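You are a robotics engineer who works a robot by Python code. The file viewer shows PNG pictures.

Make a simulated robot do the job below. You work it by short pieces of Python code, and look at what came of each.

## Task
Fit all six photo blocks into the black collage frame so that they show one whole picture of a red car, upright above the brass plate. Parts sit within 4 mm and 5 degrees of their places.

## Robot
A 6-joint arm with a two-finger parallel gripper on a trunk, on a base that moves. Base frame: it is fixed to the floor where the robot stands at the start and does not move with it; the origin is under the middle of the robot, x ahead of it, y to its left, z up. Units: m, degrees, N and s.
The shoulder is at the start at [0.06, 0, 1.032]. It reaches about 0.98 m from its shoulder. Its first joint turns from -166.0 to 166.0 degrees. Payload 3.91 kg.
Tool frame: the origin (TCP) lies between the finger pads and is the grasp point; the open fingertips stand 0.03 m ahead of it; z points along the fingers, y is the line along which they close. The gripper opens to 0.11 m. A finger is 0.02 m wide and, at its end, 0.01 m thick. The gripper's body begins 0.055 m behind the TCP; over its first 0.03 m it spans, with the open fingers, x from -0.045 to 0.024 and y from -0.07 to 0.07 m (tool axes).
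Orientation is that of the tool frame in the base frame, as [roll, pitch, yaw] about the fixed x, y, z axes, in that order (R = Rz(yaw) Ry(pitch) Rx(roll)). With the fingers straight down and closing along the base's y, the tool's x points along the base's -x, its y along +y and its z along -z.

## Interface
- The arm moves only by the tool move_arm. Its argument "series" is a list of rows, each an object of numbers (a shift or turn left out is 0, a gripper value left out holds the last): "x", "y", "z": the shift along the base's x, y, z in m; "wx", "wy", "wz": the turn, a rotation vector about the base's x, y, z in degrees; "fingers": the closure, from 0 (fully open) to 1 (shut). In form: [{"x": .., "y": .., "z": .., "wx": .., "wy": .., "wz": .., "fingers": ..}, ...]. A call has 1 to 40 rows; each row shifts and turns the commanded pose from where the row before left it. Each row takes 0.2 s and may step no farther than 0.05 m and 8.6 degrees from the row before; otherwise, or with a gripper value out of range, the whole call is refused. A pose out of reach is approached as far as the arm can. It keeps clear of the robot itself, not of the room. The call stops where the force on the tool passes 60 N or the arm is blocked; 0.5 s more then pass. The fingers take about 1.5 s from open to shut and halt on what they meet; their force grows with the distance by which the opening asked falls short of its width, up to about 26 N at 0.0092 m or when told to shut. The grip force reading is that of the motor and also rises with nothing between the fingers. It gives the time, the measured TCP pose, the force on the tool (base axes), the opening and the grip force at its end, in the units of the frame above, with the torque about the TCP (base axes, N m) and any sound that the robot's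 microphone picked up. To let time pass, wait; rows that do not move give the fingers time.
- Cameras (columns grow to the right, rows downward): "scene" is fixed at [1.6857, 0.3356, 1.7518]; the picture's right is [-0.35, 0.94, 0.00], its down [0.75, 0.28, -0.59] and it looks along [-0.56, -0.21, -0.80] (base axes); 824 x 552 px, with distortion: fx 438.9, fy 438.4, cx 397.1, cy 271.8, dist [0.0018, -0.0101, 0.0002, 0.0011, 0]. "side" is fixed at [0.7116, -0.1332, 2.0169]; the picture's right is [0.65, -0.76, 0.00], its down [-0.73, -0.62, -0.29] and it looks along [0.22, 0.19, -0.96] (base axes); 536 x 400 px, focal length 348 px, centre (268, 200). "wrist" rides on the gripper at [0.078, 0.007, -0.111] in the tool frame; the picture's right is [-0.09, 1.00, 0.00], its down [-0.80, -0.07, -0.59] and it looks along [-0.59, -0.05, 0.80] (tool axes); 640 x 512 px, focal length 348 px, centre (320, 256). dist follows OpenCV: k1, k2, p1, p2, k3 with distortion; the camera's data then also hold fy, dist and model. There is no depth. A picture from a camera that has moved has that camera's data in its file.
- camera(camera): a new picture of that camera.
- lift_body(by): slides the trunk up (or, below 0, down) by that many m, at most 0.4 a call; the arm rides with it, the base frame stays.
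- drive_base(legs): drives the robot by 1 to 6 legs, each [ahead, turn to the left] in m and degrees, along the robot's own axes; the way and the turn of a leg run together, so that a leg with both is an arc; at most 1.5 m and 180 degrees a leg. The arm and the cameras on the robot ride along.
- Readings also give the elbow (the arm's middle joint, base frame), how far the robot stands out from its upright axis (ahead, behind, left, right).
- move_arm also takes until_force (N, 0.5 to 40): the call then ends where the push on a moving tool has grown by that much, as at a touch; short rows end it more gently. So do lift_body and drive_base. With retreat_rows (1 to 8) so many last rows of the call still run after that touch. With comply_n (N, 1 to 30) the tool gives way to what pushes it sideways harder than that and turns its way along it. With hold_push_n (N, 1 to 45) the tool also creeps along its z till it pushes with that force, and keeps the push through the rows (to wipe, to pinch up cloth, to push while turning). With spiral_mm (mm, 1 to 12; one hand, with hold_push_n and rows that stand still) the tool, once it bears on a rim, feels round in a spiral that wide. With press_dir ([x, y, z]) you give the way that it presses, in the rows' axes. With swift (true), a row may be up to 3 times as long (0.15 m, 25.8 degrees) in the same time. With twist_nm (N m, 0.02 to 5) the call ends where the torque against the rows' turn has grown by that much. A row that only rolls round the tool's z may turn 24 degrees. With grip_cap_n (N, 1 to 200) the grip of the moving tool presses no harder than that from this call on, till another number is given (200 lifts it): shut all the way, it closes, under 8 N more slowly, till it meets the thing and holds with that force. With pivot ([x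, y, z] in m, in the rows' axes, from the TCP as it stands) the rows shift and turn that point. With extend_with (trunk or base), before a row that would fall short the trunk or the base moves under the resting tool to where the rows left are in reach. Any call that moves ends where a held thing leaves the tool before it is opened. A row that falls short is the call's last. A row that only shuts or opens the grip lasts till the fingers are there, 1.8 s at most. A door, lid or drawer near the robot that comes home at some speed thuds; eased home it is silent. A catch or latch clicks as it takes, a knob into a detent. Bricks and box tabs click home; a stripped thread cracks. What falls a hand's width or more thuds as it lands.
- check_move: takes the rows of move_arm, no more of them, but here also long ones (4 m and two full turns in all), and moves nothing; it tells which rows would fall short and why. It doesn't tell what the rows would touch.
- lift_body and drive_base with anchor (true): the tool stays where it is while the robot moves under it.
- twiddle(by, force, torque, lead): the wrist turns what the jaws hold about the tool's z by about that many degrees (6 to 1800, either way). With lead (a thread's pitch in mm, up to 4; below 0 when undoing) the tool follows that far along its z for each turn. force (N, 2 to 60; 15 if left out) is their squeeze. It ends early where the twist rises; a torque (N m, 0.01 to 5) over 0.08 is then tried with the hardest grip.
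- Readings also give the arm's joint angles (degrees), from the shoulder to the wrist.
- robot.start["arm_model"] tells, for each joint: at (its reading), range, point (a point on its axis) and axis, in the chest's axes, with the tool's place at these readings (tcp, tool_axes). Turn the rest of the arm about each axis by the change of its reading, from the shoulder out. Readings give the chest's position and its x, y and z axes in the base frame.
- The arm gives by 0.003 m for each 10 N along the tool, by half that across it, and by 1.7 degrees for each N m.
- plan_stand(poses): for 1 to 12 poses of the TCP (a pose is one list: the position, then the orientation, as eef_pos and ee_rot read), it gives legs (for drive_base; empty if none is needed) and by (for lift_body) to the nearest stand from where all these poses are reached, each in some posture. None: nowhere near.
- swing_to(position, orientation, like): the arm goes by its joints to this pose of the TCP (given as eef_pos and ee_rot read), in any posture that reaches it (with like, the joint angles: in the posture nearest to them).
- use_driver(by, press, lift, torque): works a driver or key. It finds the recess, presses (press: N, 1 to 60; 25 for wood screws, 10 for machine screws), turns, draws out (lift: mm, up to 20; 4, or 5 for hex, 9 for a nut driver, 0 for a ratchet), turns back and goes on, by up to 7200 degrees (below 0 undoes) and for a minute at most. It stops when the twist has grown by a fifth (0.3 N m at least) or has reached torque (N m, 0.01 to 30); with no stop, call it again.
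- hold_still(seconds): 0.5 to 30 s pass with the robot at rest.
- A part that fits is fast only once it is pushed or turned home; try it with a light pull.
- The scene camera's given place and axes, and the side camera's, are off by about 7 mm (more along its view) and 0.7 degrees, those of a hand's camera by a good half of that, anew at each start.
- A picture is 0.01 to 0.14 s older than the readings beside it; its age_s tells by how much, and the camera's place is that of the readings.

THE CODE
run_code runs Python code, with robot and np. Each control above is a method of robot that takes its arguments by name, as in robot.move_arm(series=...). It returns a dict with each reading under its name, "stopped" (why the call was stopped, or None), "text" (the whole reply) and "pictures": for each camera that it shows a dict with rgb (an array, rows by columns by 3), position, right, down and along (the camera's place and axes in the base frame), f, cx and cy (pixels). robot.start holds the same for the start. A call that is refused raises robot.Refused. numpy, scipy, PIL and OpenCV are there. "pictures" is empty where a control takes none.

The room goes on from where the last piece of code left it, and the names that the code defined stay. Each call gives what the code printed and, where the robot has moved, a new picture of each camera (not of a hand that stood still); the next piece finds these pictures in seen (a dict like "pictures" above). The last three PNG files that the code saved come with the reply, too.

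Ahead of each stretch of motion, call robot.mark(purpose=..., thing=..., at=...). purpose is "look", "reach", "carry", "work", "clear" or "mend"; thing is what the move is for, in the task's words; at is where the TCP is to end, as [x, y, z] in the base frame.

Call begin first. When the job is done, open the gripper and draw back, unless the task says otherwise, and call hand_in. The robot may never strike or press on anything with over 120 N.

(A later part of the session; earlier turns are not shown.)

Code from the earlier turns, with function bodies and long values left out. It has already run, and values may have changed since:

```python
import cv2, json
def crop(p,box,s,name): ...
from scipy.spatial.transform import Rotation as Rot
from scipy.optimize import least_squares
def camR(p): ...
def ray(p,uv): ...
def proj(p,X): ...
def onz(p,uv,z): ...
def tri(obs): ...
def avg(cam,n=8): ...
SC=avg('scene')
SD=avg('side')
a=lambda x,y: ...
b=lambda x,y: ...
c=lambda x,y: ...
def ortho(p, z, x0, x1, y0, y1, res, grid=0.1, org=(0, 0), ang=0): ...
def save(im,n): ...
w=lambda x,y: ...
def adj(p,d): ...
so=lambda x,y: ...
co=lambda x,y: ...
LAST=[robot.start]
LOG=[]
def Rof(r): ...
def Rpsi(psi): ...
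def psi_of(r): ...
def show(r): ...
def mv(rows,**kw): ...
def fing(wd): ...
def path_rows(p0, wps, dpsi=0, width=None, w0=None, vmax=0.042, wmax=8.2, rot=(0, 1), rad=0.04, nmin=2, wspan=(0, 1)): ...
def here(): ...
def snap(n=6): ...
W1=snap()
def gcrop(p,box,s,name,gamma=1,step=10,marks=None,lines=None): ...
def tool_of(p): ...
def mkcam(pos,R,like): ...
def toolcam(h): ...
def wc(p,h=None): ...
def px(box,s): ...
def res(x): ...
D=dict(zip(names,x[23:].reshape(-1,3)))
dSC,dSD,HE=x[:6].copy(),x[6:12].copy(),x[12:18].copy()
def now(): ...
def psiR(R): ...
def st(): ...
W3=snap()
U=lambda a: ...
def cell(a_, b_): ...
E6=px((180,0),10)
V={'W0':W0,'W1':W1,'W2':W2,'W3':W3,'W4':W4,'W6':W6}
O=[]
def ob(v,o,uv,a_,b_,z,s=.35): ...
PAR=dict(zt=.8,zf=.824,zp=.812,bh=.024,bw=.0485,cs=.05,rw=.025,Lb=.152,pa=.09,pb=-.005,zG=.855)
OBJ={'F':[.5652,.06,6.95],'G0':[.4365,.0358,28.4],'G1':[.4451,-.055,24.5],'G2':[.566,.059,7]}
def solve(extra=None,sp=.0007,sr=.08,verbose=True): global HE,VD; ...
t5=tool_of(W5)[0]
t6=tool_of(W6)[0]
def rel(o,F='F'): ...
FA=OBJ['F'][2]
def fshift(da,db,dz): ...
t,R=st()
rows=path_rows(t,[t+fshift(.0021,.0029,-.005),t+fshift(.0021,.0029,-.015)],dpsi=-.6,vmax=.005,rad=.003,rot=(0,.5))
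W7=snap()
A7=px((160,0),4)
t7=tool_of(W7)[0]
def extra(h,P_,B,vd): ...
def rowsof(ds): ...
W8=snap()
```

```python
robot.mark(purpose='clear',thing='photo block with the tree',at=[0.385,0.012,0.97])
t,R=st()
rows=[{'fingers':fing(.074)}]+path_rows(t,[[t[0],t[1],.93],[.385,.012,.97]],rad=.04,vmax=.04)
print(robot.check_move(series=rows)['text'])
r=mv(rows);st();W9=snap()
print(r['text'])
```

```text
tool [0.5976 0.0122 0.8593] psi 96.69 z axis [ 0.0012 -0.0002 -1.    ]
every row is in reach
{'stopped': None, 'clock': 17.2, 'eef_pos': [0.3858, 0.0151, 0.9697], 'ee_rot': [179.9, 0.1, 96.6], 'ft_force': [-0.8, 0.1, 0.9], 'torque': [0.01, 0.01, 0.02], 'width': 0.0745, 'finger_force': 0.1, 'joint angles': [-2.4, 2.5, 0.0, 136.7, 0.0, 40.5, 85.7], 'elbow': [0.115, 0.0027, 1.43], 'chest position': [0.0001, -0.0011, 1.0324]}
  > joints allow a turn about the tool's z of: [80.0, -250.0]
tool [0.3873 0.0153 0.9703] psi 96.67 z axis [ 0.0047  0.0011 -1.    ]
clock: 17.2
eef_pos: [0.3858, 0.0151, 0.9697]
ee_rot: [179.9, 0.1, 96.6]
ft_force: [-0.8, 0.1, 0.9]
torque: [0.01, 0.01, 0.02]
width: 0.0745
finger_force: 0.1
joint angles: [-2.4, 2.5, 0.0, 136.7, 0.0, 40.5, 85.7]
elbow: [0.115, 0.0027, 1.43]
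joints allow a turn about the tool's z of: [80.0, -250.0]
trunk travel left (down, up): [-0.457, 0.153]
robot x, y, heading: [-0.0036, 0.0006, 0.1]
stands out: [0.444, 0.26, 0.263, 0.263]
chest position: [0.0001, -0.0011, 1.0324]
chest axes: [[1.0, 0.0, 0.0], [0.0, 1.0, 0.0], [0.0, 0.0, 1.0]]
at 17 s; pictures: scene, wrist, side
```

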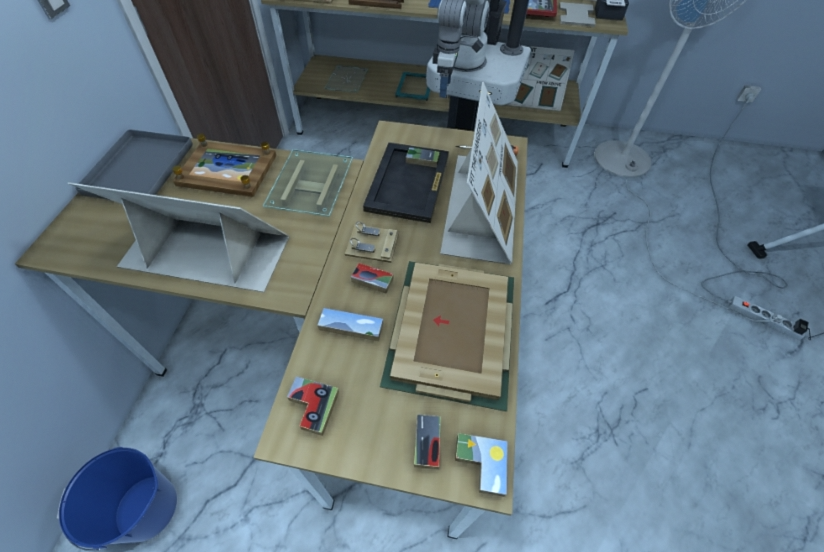

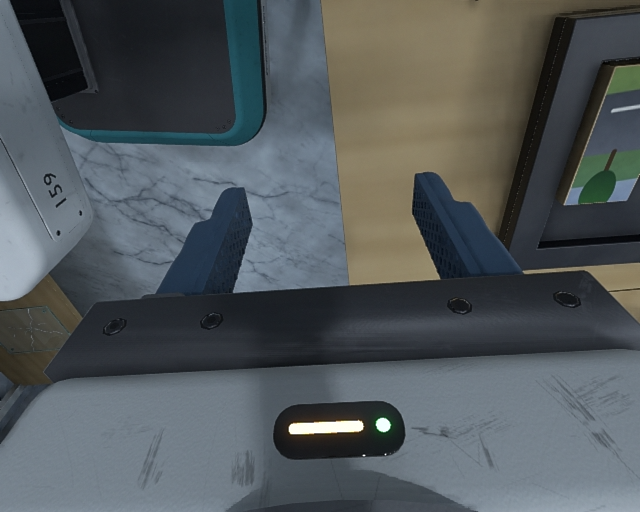

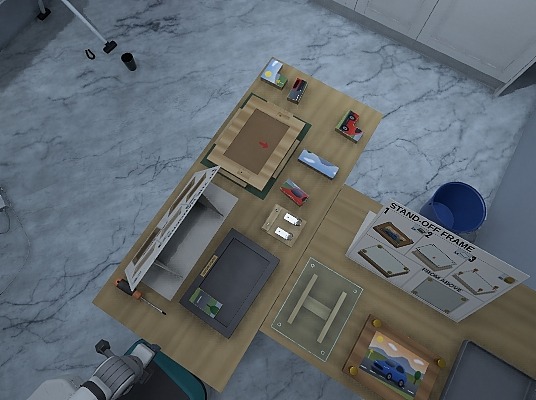

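```python
AM=robot.start['arm_model']
def fk(q):
    T=np.eye(4);out=[]
    for i in range(7):
        p=np.array(AM['point'][i]);ax=np.array(AM['axis'][i]);out.append((T@np.r_[p,1])[:3])
        Ri=Rot.from_rotvec(ax*np.radians(q[i]-AM['at'][i])).as_matrix();M=np.eye(4);M[:3,:3]=Ri;M[:3,3]=p-Ri@p;T=T@M
    out.append((T@np.r_[AM['tcp'],1])[:3]);return np.array(out)
k=fk(AM['at']);L1=np.linalg.norm(k[3]-k[1]);L2=np.linalg.norm(k[5]-k[3]);L3=np.linalg.norm(k[7]-k[5]);print(L1,L2,L3)
for rr in LOG[-4:]: print(fk(rr['joint angles'])[-1]+rr['chest position'],rr['eef_pos'])
cSC,cSD=adj(SC,dSC),adj(SD,dSD)
sbf=onz(cSC,b(815,868),.80)[0];print('sign foot far',sbf,onz(cSD,c(366,464),.8),onz(cSD,c(121,806),.8))
sbn=onz(cSD,c(121,806),.8)[0];stn,stf=D['sign top near'],D['sign top far']
SIGN=np.array([(1-s_)*((1-t_)*sbn+t_*sbf)+s_*((1-t_)*stn+t_*stf) for s_ in np.linspace(0,1,25) for t_ in np.linspace(0,1,40)])
gus=[]
for tip,t_ in((onz(cSD,c(327,833),.8)[0],.2),(onz(cSD,c(468,619),.8)[0],.8)):
    top=.85*((1-t_)*stn+t_*stf)+.15*((1-t_)*sbn+t_*sbf);gus+=[tip+(top-tip)*s_ for s_ in np.linspace(0,1,20)];print('gusset',tip)
SIGN=np.vstack([SIGN,gus])
def segd(P_,a_,b_):
    d=b_-a_;t=np.clip((P_-a_)@d/(d@d),0,1);return np.linalg.norm(P_-a_-t[:,None]*d,axis=1).min()
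def clear(sh,tcp,psi):
    wr=np.array(tcp)+[0,0,L3];d=wr-sh;n=np.linalg.norm(d)
    if n>L1+L2: return [n,-1,-1,-1,-1]
    e=d/n;up=np.array([0,0,1.])-e*e[2];up/=np.linalg.norm(up);x_=(L1**2+n*n-L2**2)/(2*n);el=sh+e*x_+up*np.sqrt(L1**2-x_**2)
    g0=np.array(tcp)+[0,0,.09]
    return np.array([n,segd(SIGN,el,wr)-.055,segd(SIGN,wr,g0)-.06,segd(SIGN,g0-U(psi+90)*.05,g0+U(psi+90)*.05)-.045,segd(SIGN,g0+[0,0,.03],g0+[0,0,.03]+U(psi)*.085)-.03])
FO=np.r_[OBJ['F'][:2],0];FA=OBJ['F'][2]
T0=np.array([.3467,.3074,0])
for u_,v_,hd in((.62,-.19,-45),(.58,-.19,-45),(.58,-.2,-55)):
    cen=T0+U(9.07)*u_+U(9.07-90)*v_;sh=cen+U(hd)*.06+[0,0,1.182];print('centre',cen,'shoulder',sh)
    for nme,p_,ps in(('K',cell(1.3,2.5),186.7),('C',cell(2.4,.5),186.7),('S',cell(4.3,2),6.7),('D',cell(3.65,.5),186.7),('R',cell(3,1.5),6.7),('Csrc',[1.462,.067,0],184),('Ssrc',[1.41,.41,0],190)):
        print(' ',nme,clear(sh,np.array(p_)+[0,0,.85],ps))
print('chest',onz(wc(W9),[(93,215),(45,283),(0,302)],.872),onz(wc(W9),[(93,215)],.78))
print('base',tri([(wc(W1),(185,85)),(wc(W3),(172,62))]))
```

```text
0.40178120911759924 0.37195673135460255 0.20500002439024248
[0.5953 0.013  0.8754] [0.5953, 0.0137, 0.875]
[0.5993 0.0103 0.8609] [0.599, 0.0113, 0.8607]
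[0.5969 0.0109 0.8586] [0.5971, 0.0143, 0.8586]
[0.3865 0.0125 0.9701] [0.3858, 0.0151, 0.9697]
sign foot far [0.9017 0.3659 0.8   ] [[0.9048 0.3724 0.8   ]] [[0.4884 0.3031 0.8   ]]
gusset [0.6013 0.1314 0.8   ]
gusset [0.8501 0.1735 0.8   ]
centre [0.929  0.5928 0.    ] shoulder [0.9714 0.5503 1.182 ]
  K [0.702  0.0944 0.1644 0.1313 0.2005]
  C [0.5908 0.0559 0.072  0.0661 0.1036]
  S [0.608  0.1132 0.1509 0.1344 0.1874]
  D [0.5574 0.0616 0.0747 0.0897 0.1153]
  R [0.6156 0.0916 0.1231 0.1219 0.1715]
  Csrc [0.7003 0.3354 0.4947 0.5084 0.4545]
  Ssrc [0.4777 0.4433 0.4489 0.4629 0.3954]
centre [0.8895 0.5865 0.    ] shoulder [0.9319 0.544  1.182 ]
  K [0.679  0.1046 0.1644 0.1313 0.2005]
  C [0.5675 0.0583 0.072  0.0661 0.1036]
  S [0.5916 0.1165 0.1509 0.1344 0.1874]
  D [0.5373 0.0635 0.0747 0.0897 0.1153]
  R [0.5951 0.0952 0.1231 0.1219 0.1715]
  Csrc [0.7243 0.3018 0.4947 0.5084 0.4545]
  Ssrc [0.5125 0.4318 0.4489 0.4629 0.3954]
centre [0.8879 0.5963 0.    ] shoulder [0.9223 0.5472 1.182 ]
  K [0.6779 0.1043 0.1644 0.1313 0.2005]
  C [0.5663 0.0582 0.072  0.0661 0.1036]
  S [0.5925 0.1159 0.1509 0.1344 0.1874]
  D [0.5371 0.0632 0.0747 0.0897 0.1153]
  R [0.5948 0.0949 0.1231 0.1219 0.1715]
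  Csrc [0.7334 0.2905 0.4947 0.5084 0.4545]
  Ssrc [0.5223 0.4286 0.4489 0.4629 0.3954]
chest [[ 0.2284 -0.0361  0.872 ]
 [ 0.1682 -0.0995  0.872 ]
 [ 0.1219 -0.1216  0.872 ]] [[ 0.1614 -0.0903  0.78  ]]
base (array([ 0.215 , -0.1955,  0.1633]), [array([-4.9,  2.3]), array([ 5.3, -2.5])])
at 17 s; pictures: none, as the robot has not moved
```

```python
def rec(r):
    LAST[0]=r;LOG.append(r);print(r['text']);return r
robot.mark(purpose='reach',thing='long photo block with the sky',at=[1.228,0.051,0.845])
rec(robot.lift_body(by=.145))
r=rec(robot.drive_base(legs=[[0,90],[.208,0],[1.282,-135]]))
```

```text
clock: 19.5
eef_pos: [0.3874, 0.0136, 1.1142]
ee_rot: [180.0, 0.1, 96.6]
ft_force: [0.0, -0.4, 0.5]
torque: [-0.01, -0.01, -0.05]
width: 0.0745
finger_force: 0.2
joint angles: [-2.4, 2.7, 0.0, 136.6, 0.0, 40.6, 85.8]
elbow: [0.1169, 0.0017, 1.5773]
trunk travel left (down, up): [-0.602, 0.008]
robot x, y, heading: [-0.0036, 0.0006, 0.1]
stands out: [0.445, 0.26, 0.263, 0.263]
chest position: [0.0007, -0.001, 1.1776]
chest axes: [[1.0, 0.0, 0.0], [0.0, 1.0, 0.0], [0.0, 0.0, 1.0]]
clock: 33.8
eef_pos: [1.2141, 0.3576, 1.1142]
ee_rot: [179.9, -0.1, 51.5]
ft_force: [-0.1, 1.4, -0.3]
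torque: [-0.02, 0.02, -0.05]
width: 0.0745
finger_force: 0.1
joint angles: [-2.1, 2.7, 0.0, 136.6, 0.0, 40.7, 85.4]
elbow: [1.0142, 0.5394, 1.5767]
trunk travel left (down, up): [-0.603, 0.007]
robot x, y, heading: [0.9319, 0.6256, -45.0]
stands out: [0.445, 0.26, 0.263, 0.263]
chest position: [0.9332, 0.6233, 1.1787]
chest axes: [[0.7055, -0.7087, 0.0002], [0.7087, 0.7055, -0.0001], [-0.0001, 0.0002, 1.0]]
cut short: leg 3
at 34 s; pictures: scene, wrist, side
```

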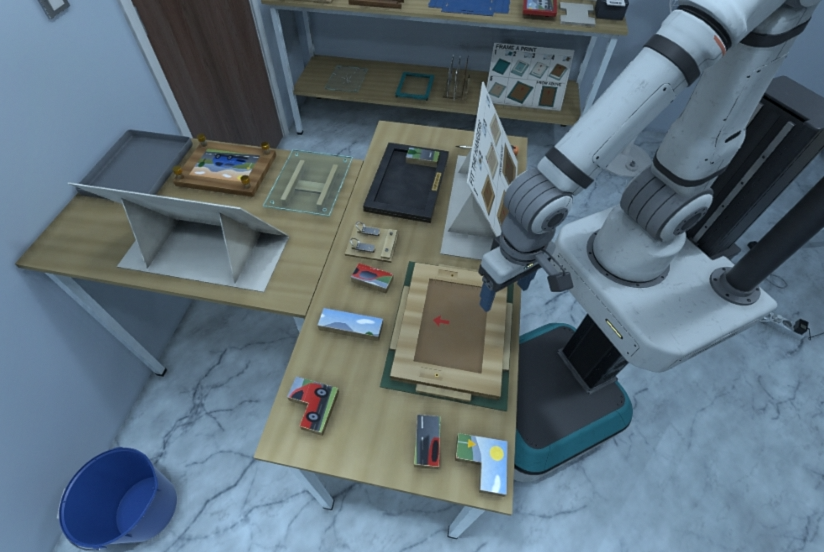

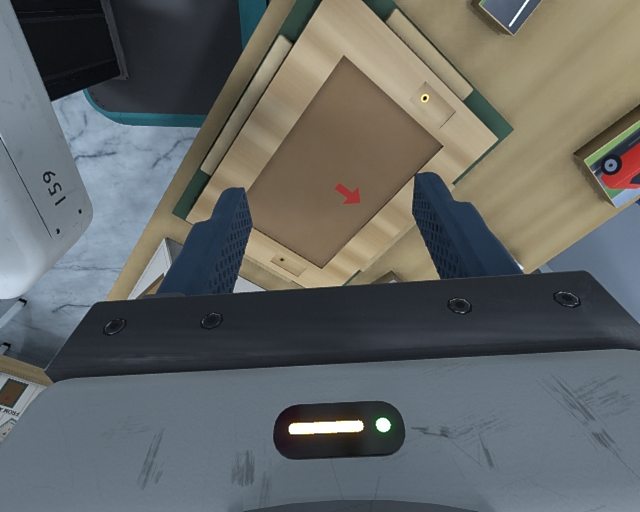

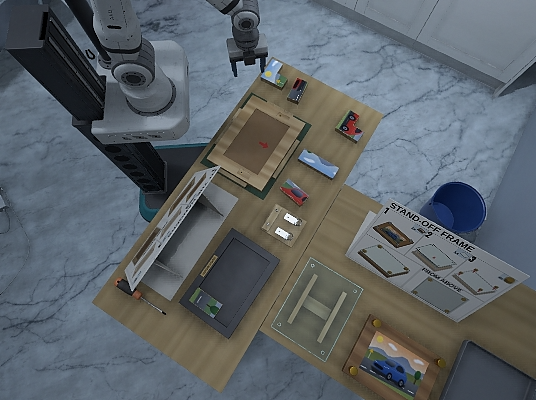

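```python
print(r['stopped'])
W10=snap()
print('arrow',onz(wc(W10),[(359.5,203)],.8227),D['arrow'],'wheel',onz(wc(W10),[(611,164)],.8225),D['wheel1'])
SH=np.array(r['chest position'])+U(-45.1)*.06
for nme,p_,ps in(('K',cell(1.3,2.5),186.7),('C',cell(2.4,.5),186.7),('S',cell(4.3,2),6.7),('D',cell(3.65,.5),186.7),('R',cell(3,1.5),6.7),('Csrc',[1.462,.067,0],184),('Ssrc',[1.41,.41,0],190)):
    print(' ',nme,clear(SH,np.array(p_)+[0,0,.85],ps))
SC3=avg('scene');SD3=avg('side')
d=np.abs(SD3['rgbf']-SD['rgbf']).max(2);save(cv2.resize(np.clip(d*4,0,255).astype(np.uint8),None,fx=2,fy=2),'b.png')
save(np.hstack([ortho(adj(SC3,dSC),.8225,1.0,1.55,-.1,.52,.0006,.05),ortho(adj(SD3,dSD),.8225,1.0,1.55,-.1,.52,.0006,.05)]),'a.png')
t,R=st()
def longrow(p0,p1,dpsi): d=np.array(p1)-p0;return {'x':float(d[0]),'y':float(d[1]),'z':float(d[2]),'wz':float(dpsi)}
wp=[(t,psiR(R)),([1.228,.051,.845],99.3),(cell(1.3,2.5)+[0,0,.857],186.7),([1.462,.067,.845],184.5)]
print(robot.check_move(series=[longrow(np.array(p[0]),q[0],q[1]-p[1]) for p,q in zip(wp[:-1],wp[1:])])['text'])
```

```text
None
arrow [[1.1523 0.2245 0.8227]] [1.1564 0.2257 0.8227] wheel [[1.4071 0.0554 0.8225]] [1.4116 0.0518 0.8222]
  K [0.7299 0.0716 0.1644 0.1313 0.2005]
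  C [0.6182 0.0502 0.072  0.0661 0.1036]
  S [0.637  0.1021 0.1509 0.1344 0.1874]
  D [0.5856 0.0564 0.0747 0.0897 0.1153]
  R [0.6439 0.0821 0.1231 0.1219 0.1715]
  Csrc [0.7183 0.3249 0.4947 0.5084 0.4545]
  Ssrc [0.4829 0.4435 0.4489 0.4629 0.3954]
tool [1.2144 0.3585 1.1166] psi 51.52 z axis [ 0.0035 -0.0004 -1.    ]
every row is in reach
at 34 s; pictures: scene, wrist, side, b.png, a.png
```

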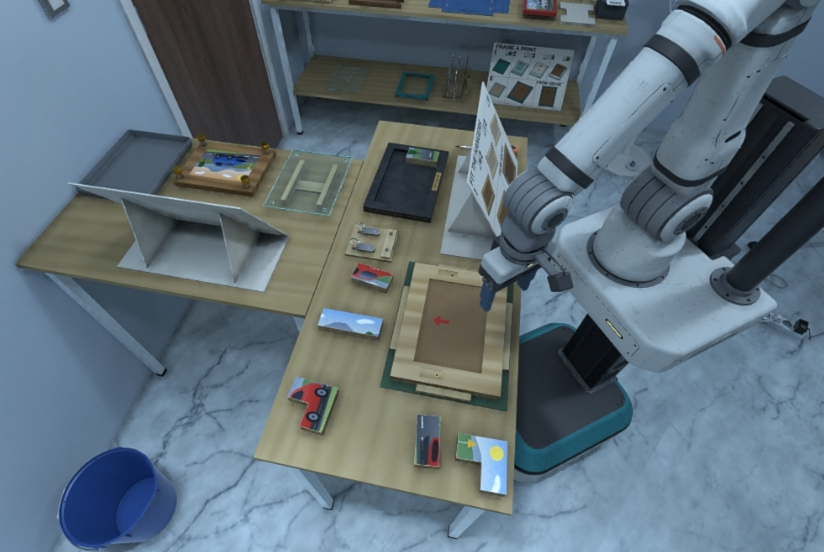

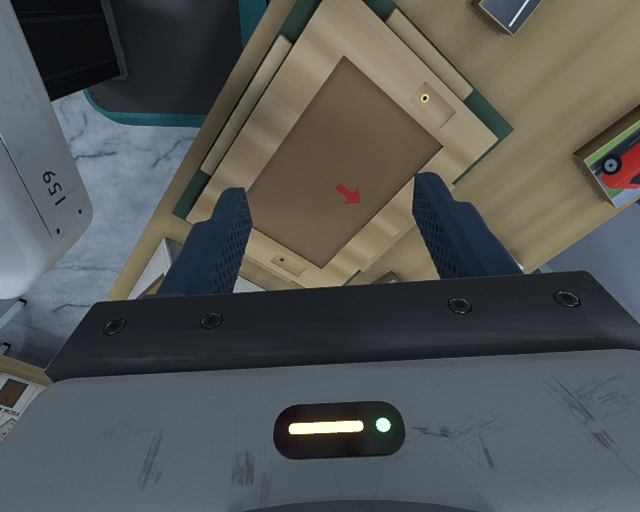

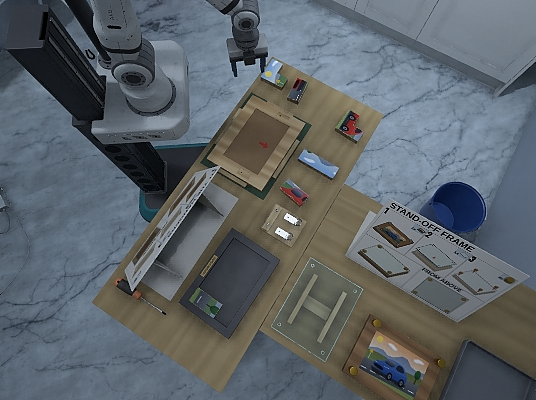

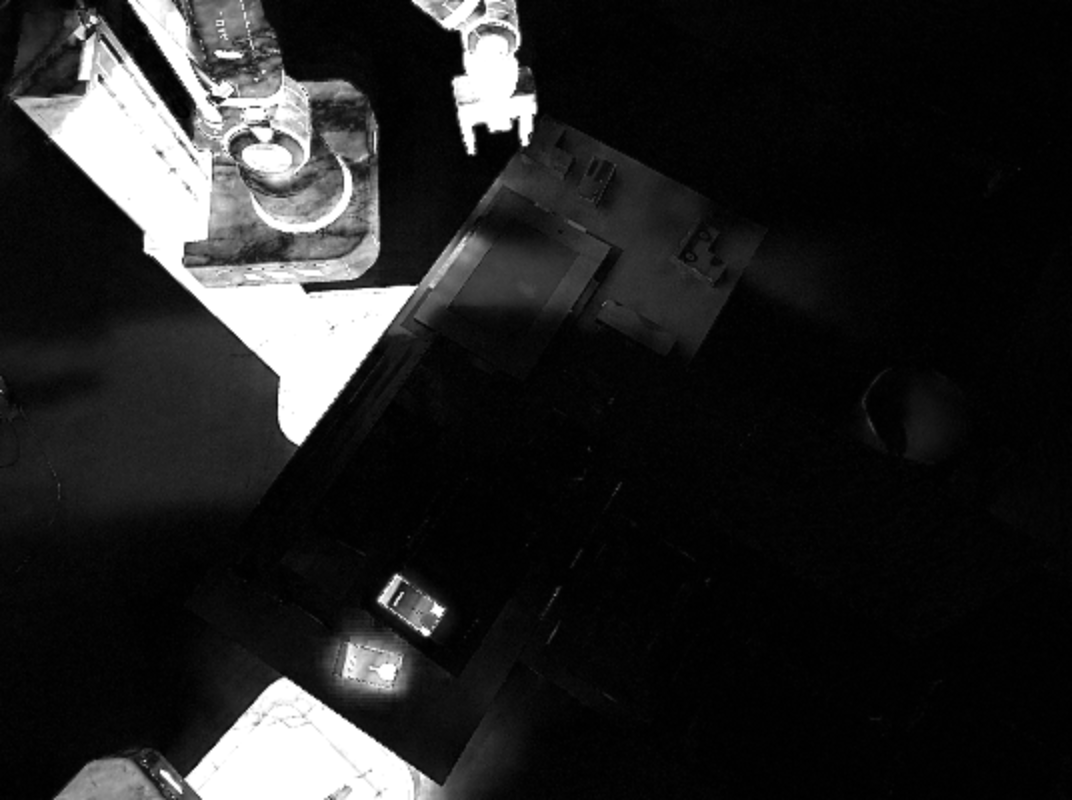

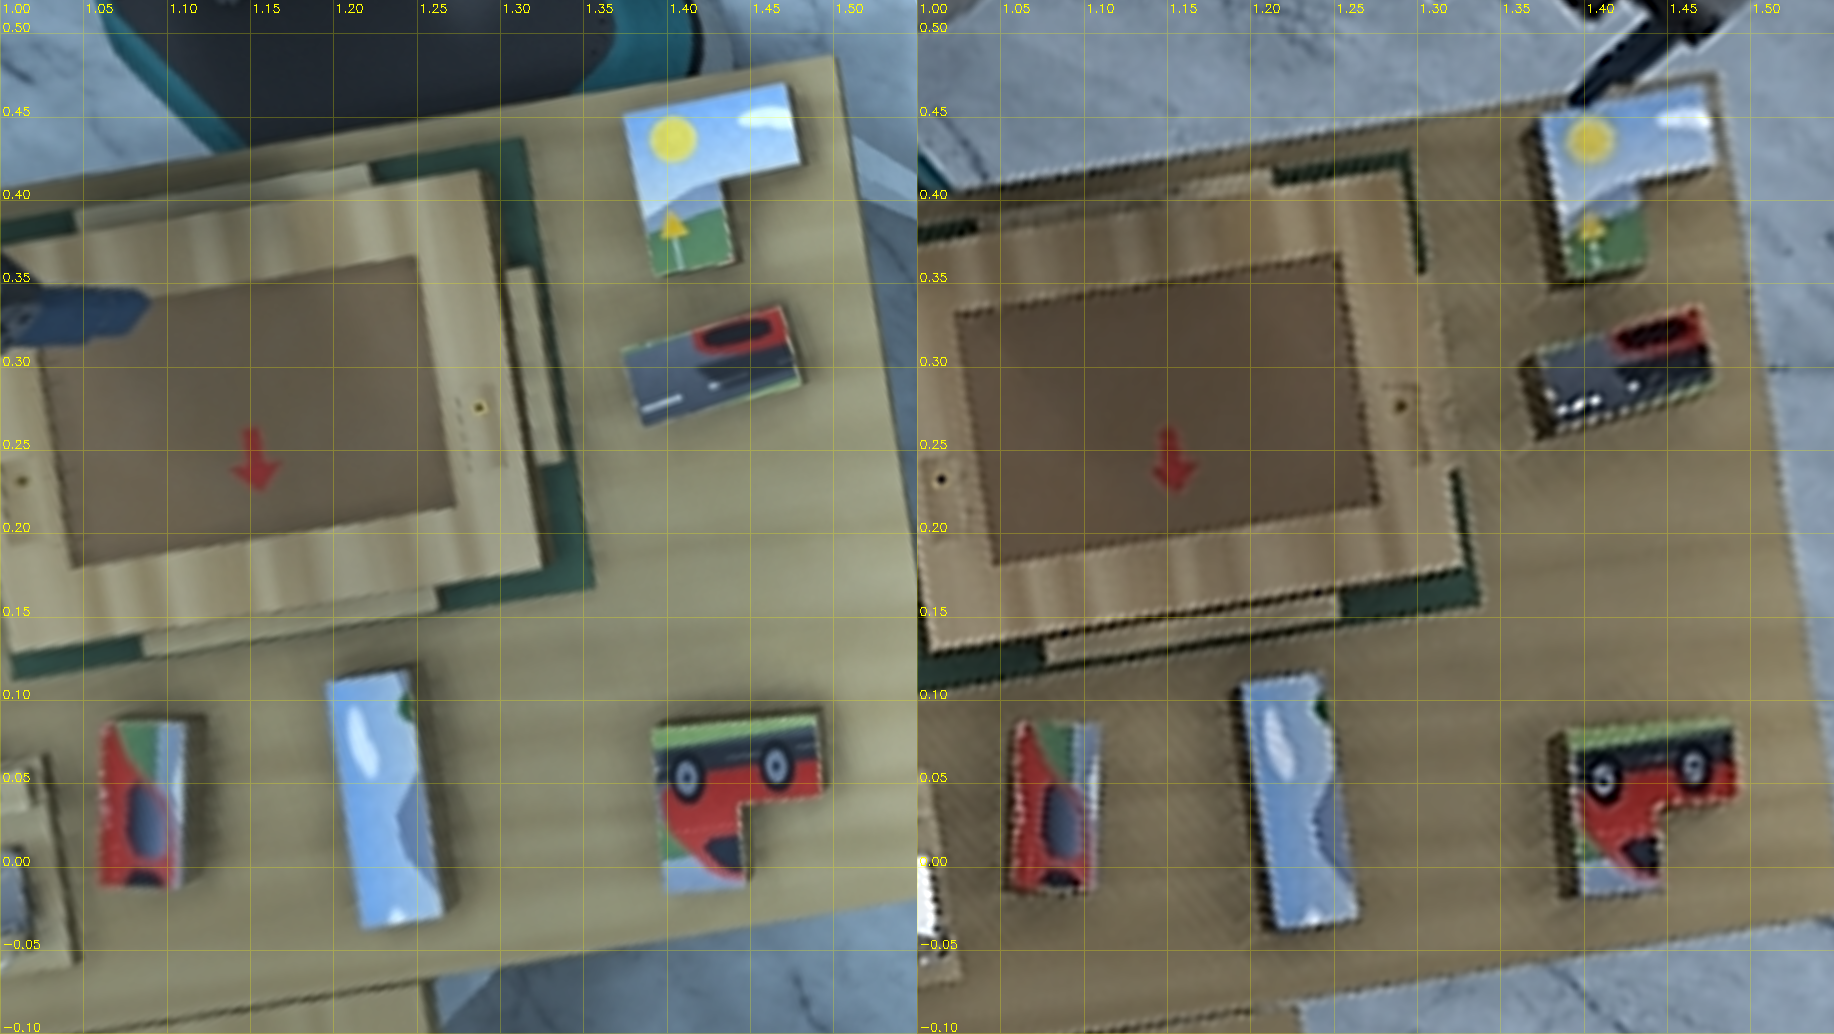

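```python
CS=.05;GP=.00075
POLY={'G':[(0,0),(1,0),(1,2),(0,2)],'K':[(0,2),(3,2),(3,3),(0,3)],'C':[(1,0),(3,0),(3,1),(2,1),(2,2),(1,2)],'D':[(3,0),(5,0),(5,1),(3,1)],'S':[(4,1),(5,1),(5,3),(3,3),(3,2),(4,2)],'R':[(2,1),(4,1),(4,2),(2,2)]}
def poly(k,g=GP):
    P_=np.array(POLY[k],float)*CS;out=[]
    for i in range(len(P_)):
        e1=P_[i]-P_[i-1];e2=P_[(i+1)%len(P_)]-P_[i];n=lambda e:np.array([-e[1],e[0]])/np.linalg.norm(e)
        out.append(P_[i]+g*(n(e1)+n(e2))+GP)
    return np.array(out)
def toW(pose,ab,z=0):
    ab=np.asarray(ab,float).reshape(-1,2);return np.r_[pose[:2],z]+ab[:,:1]*U(pose[2])+ab[:,1:]*U(pose[2]-90)
def toL(pose,X):
    d=np.asarray(X,float).reshape(-1,3)-np.r_[pose[:2],0];return np.c_[d@U(pose[2]),d@U(pose[2]-90)]
def fitpose(ab,X):
    z1=ab[:,0]-1j*ab[:,1];z2=X[:,0]+1j*X[:,1];th=np.angle(np.sum((z2-z2.mean())*np.conj(z1-z1.mean())));o=z2.mean()-np.exp(1j*th)*z1.mean()
    return np.array([o.real,o.imag,np.degrees(th)])
PX={'K':[(407,669),(444,915),(362,928),(325,682)],'C':[(651,727),(817,714),(823,795),(741,803),(747,885),(665,893)],'D':[(803,384),(643,427),(621,350),(780,306)],'S':[(735,262),(654,277),(622,115),(785,82),(801,163),(719,180)],'R':[(100,886),(102,721),(185,722),(182,888)]}
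SRC={k:fitpose(poly(k),np.array([[1+.0006*i,.52-.0006*j] for i,j in v])) for k,v in PX.items()};print(SRC)
A_,B_=np.meshgrid(np.arange(.2515,0,-.00025),np.arange(.1515,0,-.00025));comp=np.zeros(A_.shape+(3,),np.uint8)
for k in POLY:
    cam,pose=(adj(SC3,dSC),SRC[k]) if k!='G' else (wc(W1),fitpose(poly('G'),np.array([D['g2'],D['g3'],D['g4'],D['g1']])))
    uv=proj(cam,toW(pose,np.c_[A_.ravel(),B_.ravel()],.8225)).astype(np.float32)
    im=cv2.remap(cam['rgb'],uv[:,0].reshape(A_.shape),uv[:,1].reshape(A_.shape),cv2.INTER_CUBIC)
    m=np.zeros(A_.shape,np.uint8);cv2.fillPoly(m,[(([.2515,.1515]-poly(k))/.00025).astype(np.int32)],1);comp[m>0]=im[m>0]
save(comp,'a.png')
```

```text
{'K': array([  1.3437,   0.1346, -81.4017]), 'C': array([1.3401, 0.0803, 4.7559]), 'D': array([   1.6274,    0.3286, -164.5639]), 'S': array([   1.6484,    0.352 , -168.8075]), 'R': array([ 1.0072, -0.1121, 89.0998])}
at 34 s; pictures: a.png
```

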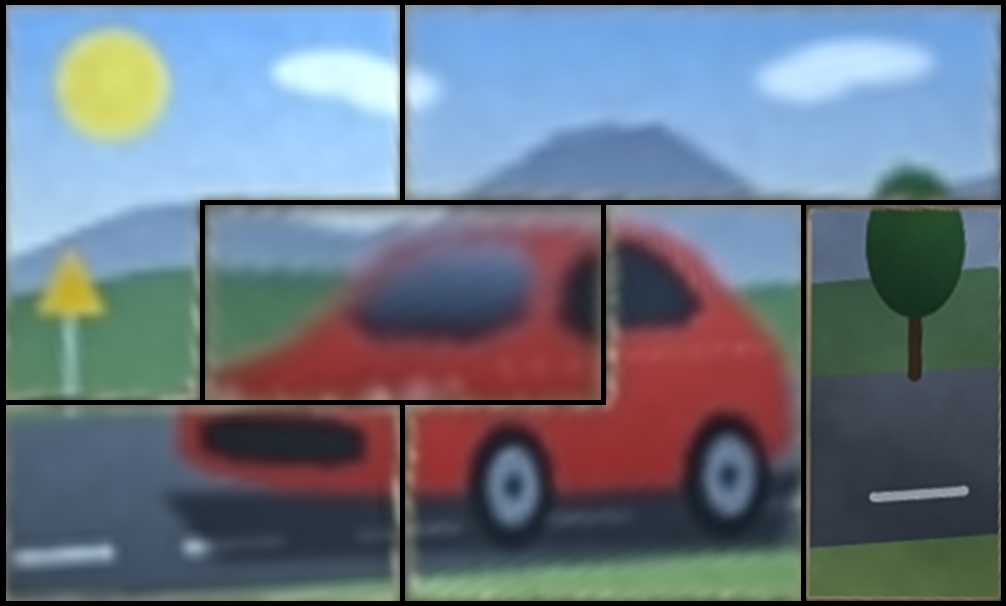

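```python
GR={'K':(.066,.12575),'C':(.119,.02575),'S':(.217,.10075),'D':(.183,.02575),'R':(.15075,.07575)}
OFF=np.array([-.004,.002,0])
g_=toW(SRC['K'],GR['K'])[0]+OFF
t,R=st()
rows=path_rows(t,[g_+[0,0,.93],g_+[0,0,.885]],dpsi=SRC['K'][2]+180-psiR(R),rot=(0,.85))
r=mv(rows);st();WK1=snap()
def overlay(p,items,box=(120,0,540,300),s=3.5,name='a.png',gamma=.7):
    L=[]
    for pose,ab,z in items:
        L.append(proj(p if 'fixed' in p else wc(p),toW(pose,np.vstack([ab,ab[:1]]),z)))
    gcrop(p,box,s,name,gamma,lines=L)
overlay(WK1,[(SRC['K']+OFF,poly('K'),.8225)])
```

```text
tool [1.2144 0.3585 1.1166] psi 51.52 z axis [ 0.0035 -0.0004 -1.    ]
{'stopped': None, 'clock': 36.6, 'eef_pos': [1.2283, 0.0484, 0.883], 'ee_rot': [179.9, 0.0, 98.6], 'ft_force': [0.2, 0.4, -0.2], 'torque': [-0.01, -0.03, 0.0], 'width': 0.0745, 'finger_force': 0.1, 'joint angles': [19.7, 55.4, 0.0, 90.6, 0.3, 34.0, 16.5], 'elbow': [1.1243, 0.2639, 1.3763], 'chest position': [0.9335, 0.623, 1.1787]}
  > joints allow a turn about the tool's z of: [150.0, -190.0]
tool [1.2283 0.0493 0.8844] psi 98.65 z axis [ 0.0035  0.0018 -1.    ]
at 37 s; pictures: scene, wrist, side, a.png
```

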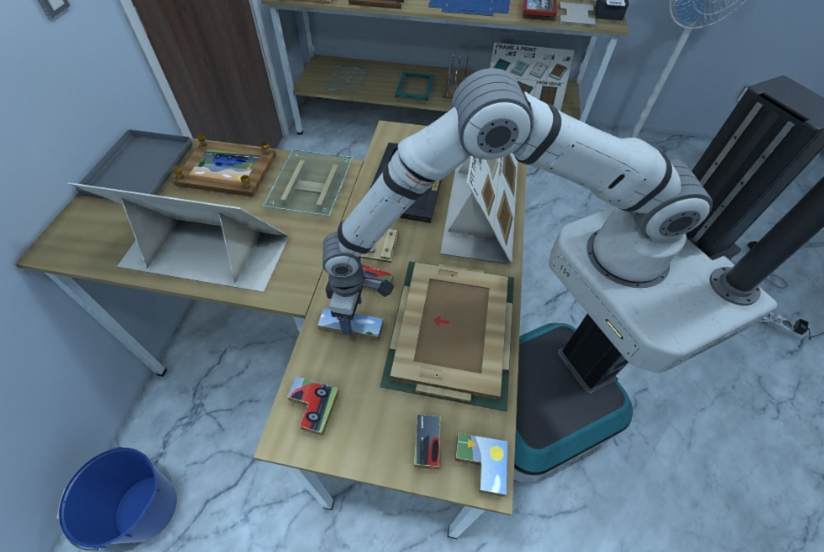

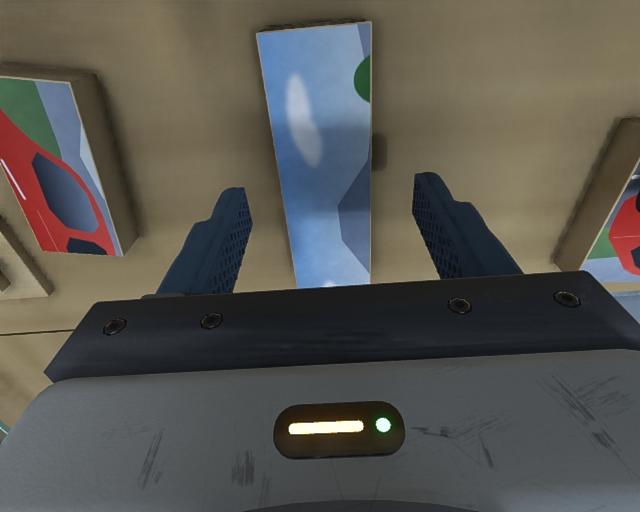

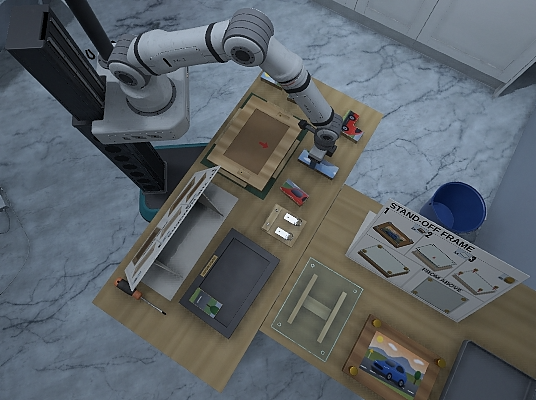

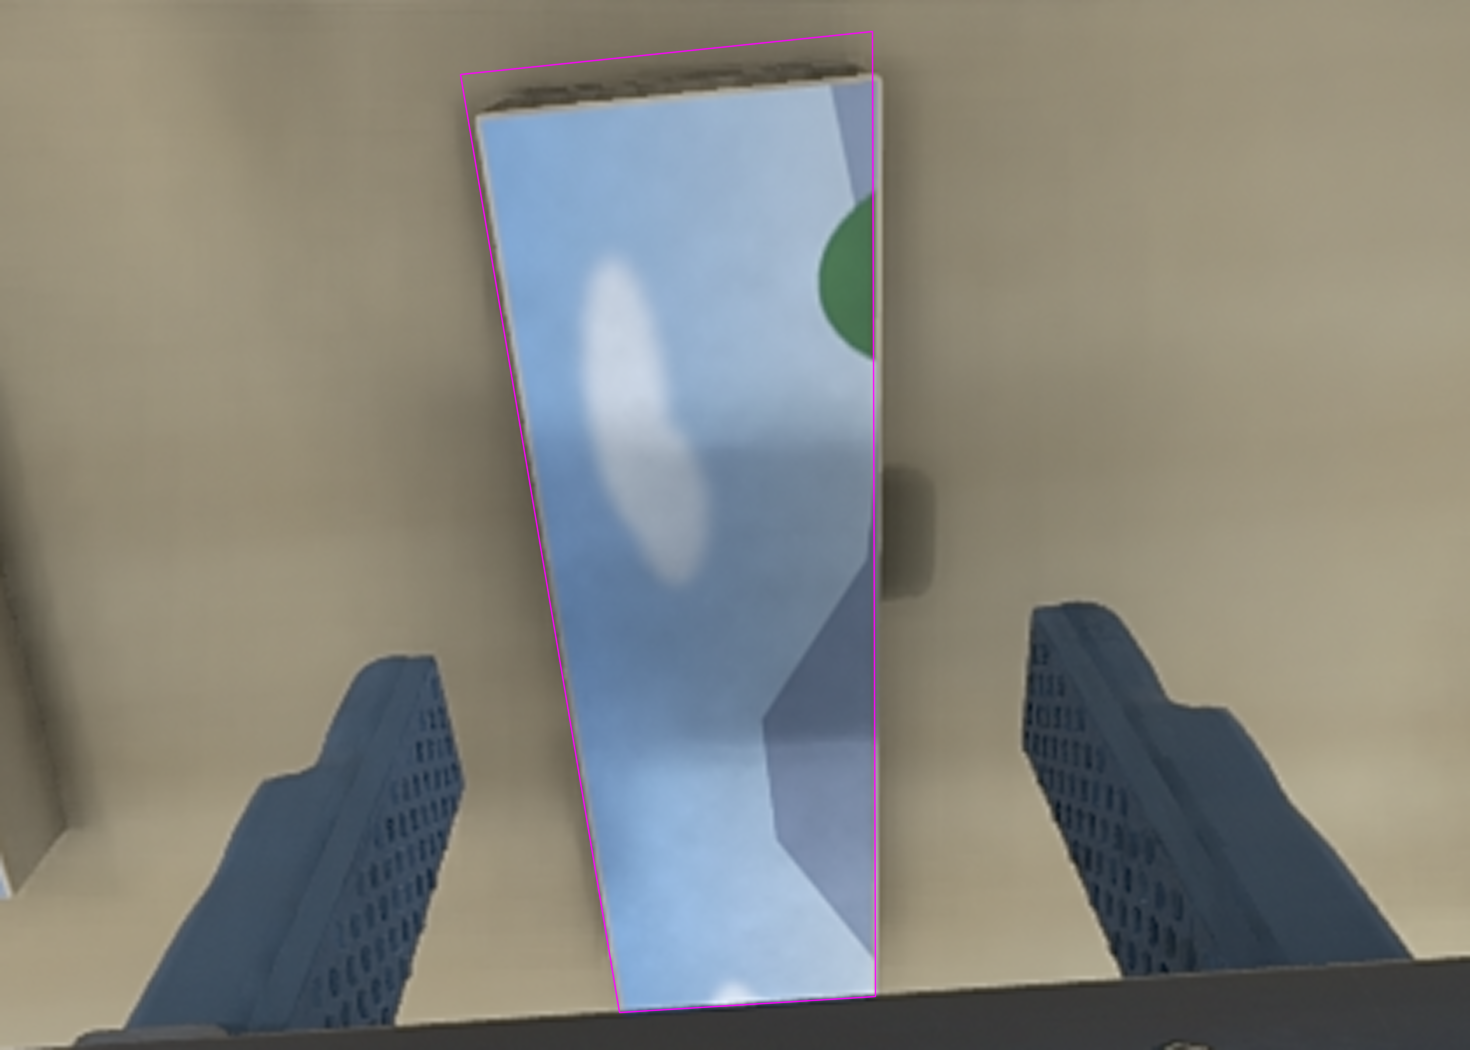

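```python
def qfit(cam,obs,pose0,z0,sz=.002,verbose=True):
    uv=np.array([o[0] for o in obs],float);v=ray(cam,uv);dz=np.array([o[3] if len(o)>3 else 0 for o in obs])
    def res(x):
        X=cam['position']+v*((x[3]+dz-cam['position'][2])/v[:,2])[:,None];L=toL([x[0],x[1],x[2]*1000],X);r=[]
        for o,l in zip(obs,L):
            for k in(0,1):
                if o[1+k] is not None: r.append((l[k]-o[1+k])/.0002)
        return np.array(r+[(x[3]-z0)/sz])
    s=least_squares(res,[pose0[0],pose0[1],pose0[2]/1000,z0],x_scale=.001);pose=s.x[:3]*[1,1,1000]
    if verbose: print('pose',pose,'z %.4f'%s.x[3],'res mm',np.round(s.fun[:-1]*.2,2))
    return pose,s.x[3]
Q=px((120,0),3.5);pk=poly('K')
pK,zK=qfit(wc(WK1),[(Q(476,115),*pk[3]),(Q(882,74),*pk[0]),(Q(877,990),None,pk[0][1]),(Q(618,1005),None,pk[3][1])],SRC['K'],.8225)
pr=poly('R')
print(qfit(wc(WK1),[((70,83),*pr[2]),((123,256),*pr[3]),((43,251.5),*pr[0])],SRC['R'],.8225))
t,R=st()
g_=toW(pK,GR['K'])[0];print(g_-t)
rows=path_rows(t,[g_+[0,0,.865],g_+[0,0,.8462]],dpsi=pK[2]+180-psiR(R),vmax=.01,rad=.01,rot=(0,.6))
r=mv(rows,until_force=6);st();WK2=snap()
overlay(WK2,[(pK,poly('K'),zK)])
```

```text
pose [  1.3415   0.1319 -81.7629] z 0.8232 res mm [ 0.09 -0.06 -0.09  0.03 -0.06  0.09]
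pose [ 1.0035 -0.114  88.7684] z 0.8217 res mm [ 0.    0.16  0.32 -0.2  -0.33  0.04]
(array([ 1.0035, -0.114 , 88.7684]), np.float64(0.8217335053423114))
tool [1.2283 0.0493 0.8844] psi 98.65 z axis [ 0.0035  0.0018 -1.    ]
[-0.0017 -0.0008 -0.8844]
{'stopped': None, 'clock': 38.7, 'eef_pos': [1.2253, 0.05, 0.8444], 'ee_rot': [179.9, 0.0, 98.5], 'ft_force': [0.2, 0.0, -0.6], 'torque': [0.03, -0.02, 0.0], 'width': 0.0745, 'finger_force': 0.1, 'joint angles': [19.9, 59.5, 0.0, 89.6, 0.3, 30.9, 16.3], 'elbow': [1.1309, 0.2513, 1.3502], 'chest position': [0.9335, 0.623, 1.1787]}
  > joints allow a turn about the tool's z of: [150.0, -190.0]
tool [1.2246 0.0507 0.8455] psi 98.56 z axis [ 0.0027  0.0023 -1.    ]
at 39 s; pictures: scene, wrist, side, a.png
```

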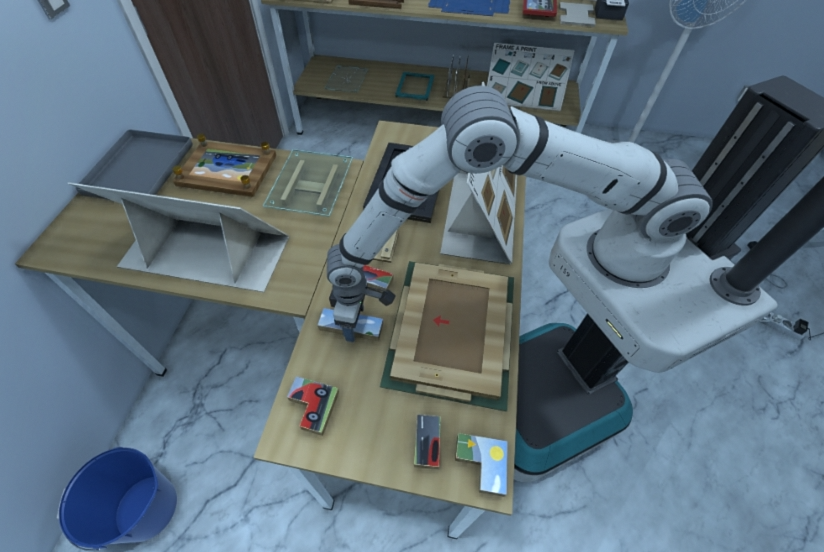

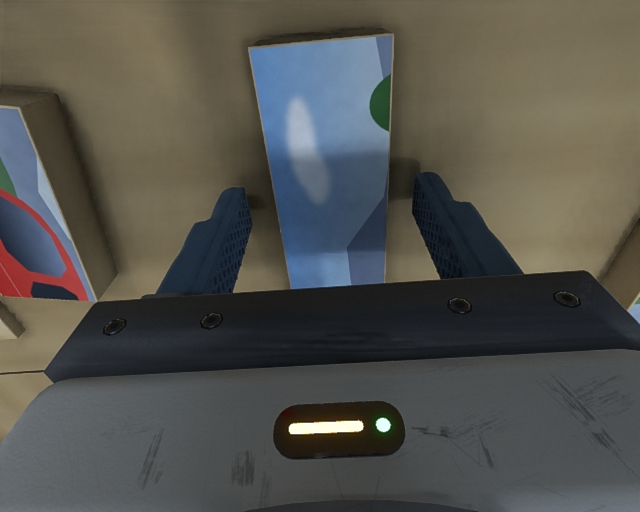

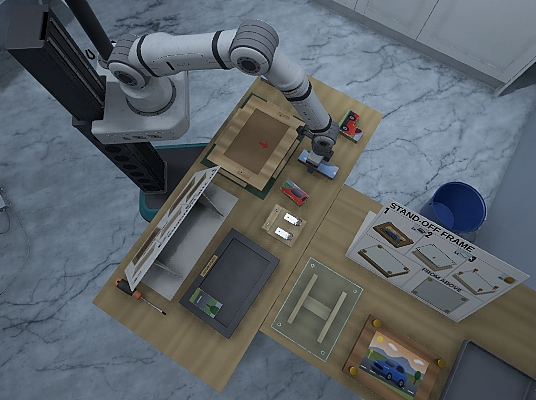

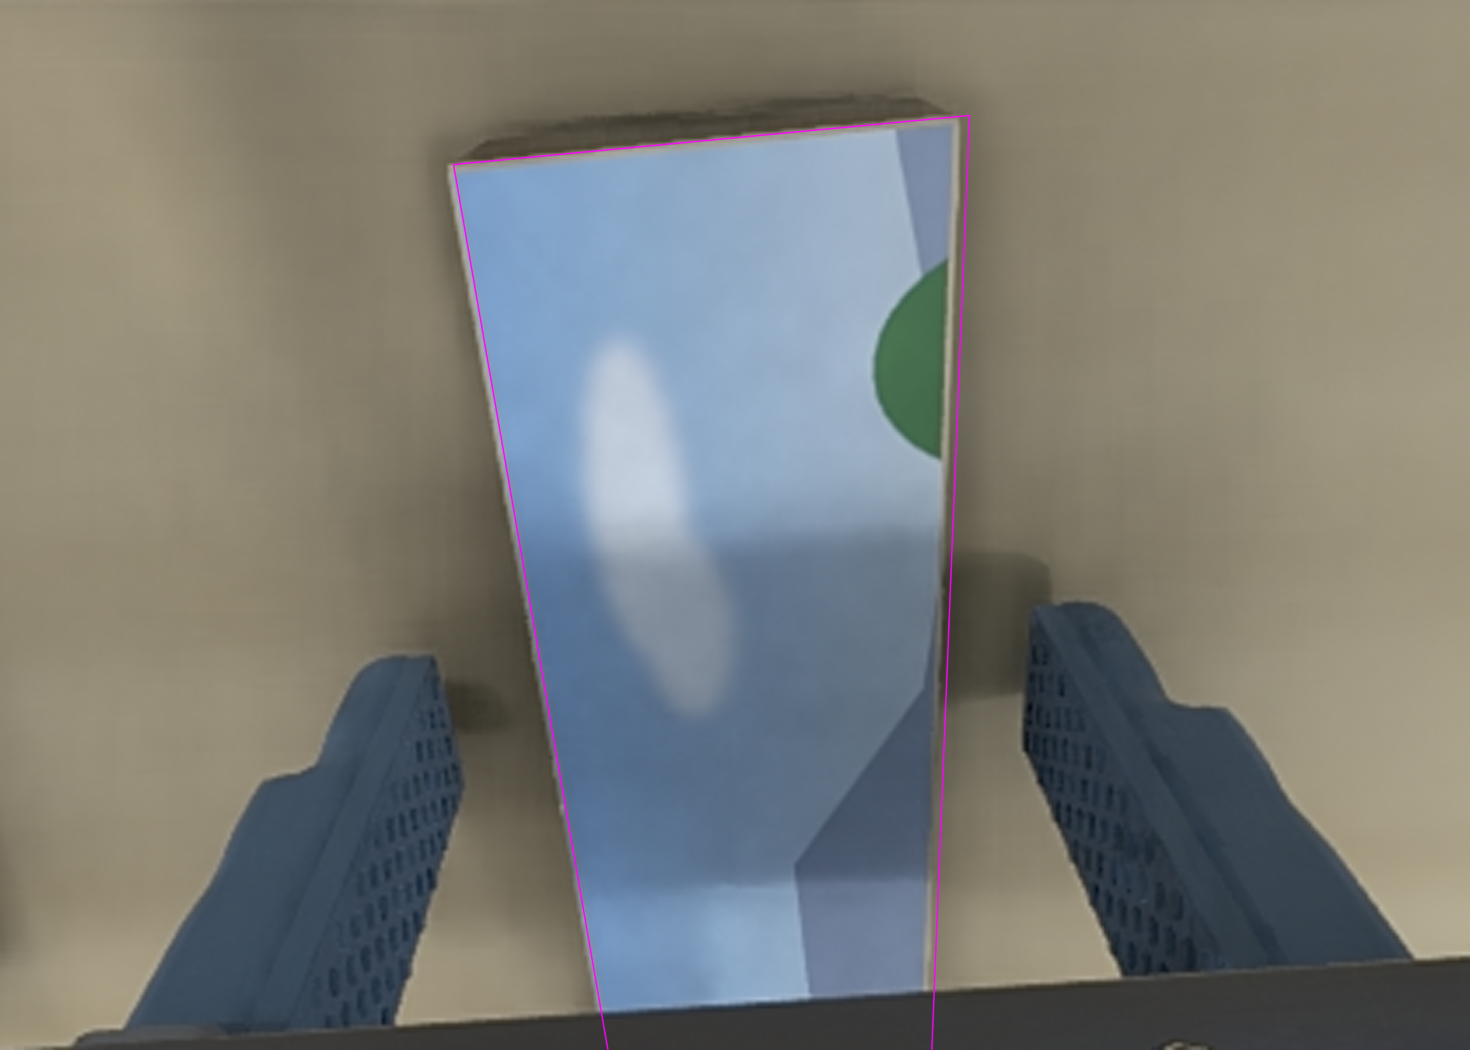

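```python
def pathclear(t,psi,rows):
    p=np.array(t,float);out=[]
    for q in rows:
        for k in range(3):
            p=p+np.array([q.get('x',0),q.get('y',0),q.get('z',0)])/3;psi+=q.get('wz',0)/3;out.append(clear(SH,p,psi))
    out=np.array(out);print('rows',len(rows),'max reach %.3f'%out[:,0].max(),'min clearances',out[:,1:].min(0));return out[:,1:].min()
def go(rows,t,R,**kw):
    assert pathclear(t,psiR(R),rows)>.035
    tx=robot.check_move(series=rows)['text'];print(tx);assert tx.startswith('every row')
    return mv(rows,**kw)
FP=np.array(OBJ['F'])
r=mv([{'fingers':.68}]);t,R=st();WK3=snap(3)
assert .045<r['width']<.051
c_=toW(FP,GR['K'])[0]
robot.mark(purpose='carry',thing='long photo block with the sky',at=[float(c_[0]),float(c_[1]),.858])
rows=path_rows(t,[[t[0],t[1],.912],c_+[0,0,.912],c_+[0,0,.889]],dpsi=FA+180-psiR(R),vmax=.04,rad=.03,rot=(.2,.85))
r=go(rows,t,R);st();WK4=snap()
LA,LB=.2515,.1515
INNER=np.array([[0,0],[LA,0],[LA,LB],[0,LB]]);RW=.0256
OUTER=np.array([[-RW,-RW],[LA+RW,-RW],[LA+RW,LB+RW],[-RW,LB+RW]])
gcrop(WK4,(120,0,400,200),5,'a.png',.6);gcrop(WK4,(360,0,640,300),4,'b.png',.6)
```

```text
{'stopped': None, 'clock': 39.6, 'eef_pos': [1.2254, 0.0499, 0.8441], 'ee_rot': [179.9, -0.1, 98.0], 'ft_force': [0.4, 0.1, -0.1], 'torque': [0.01, 0.04, -0.02], 'width': 0.0485, 'finger_force': 26.6, 'joint angles': [19.9, 59.6, 0.0, 89.5, 0.3, 31.0, 16.8], 'elbow': [1.1309, 0.2513, 1.3502], 'chest position': [0.9335, 0.623, 1.1787]}
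  > mean force: [0.16, 0.18, -0.1]
  > joints allow a turn about the tool's z of: [150.0, -190.0]
tool [1.2251 0.0509 0.8458] psi 98.02 z axis [ 0.0022  0.0026 -1.    ]
rows 21 max reach 0.724 min clearances [0.0975 0.1598 0.1408 0.1172]
every row is in reach
{'stopped': None, 'clock': 44.2, 'eef_pos': [0.6468, -0.0568, 0.8879], 'ee_rot': [179.9, 0.0, -173.1], 'ft_force': [0.2, 0.5, -1.3], 'torque': [0.02, 0.03, -0.01], 'width': 0.0485, 'finger_force': 25.7, 'joint angles': [72.1, 71.6, 0.0, 52.6, -0.2, 55.9, -123.9], 'elbow': [0.7969, 0.2335, 1.2676], 'chest position': [0.9333, 0.6231, 1.1787]}
  > joints allow a turn about the tool's z of: [290.0, -40.0]
tool [ 0.6466 -0.0586  0.8884] psi -173.12 z axis [-0.0036  0.0026 -1.    ]
at 44 s; pictures: scene, wrist, side, a.png, b.png
```

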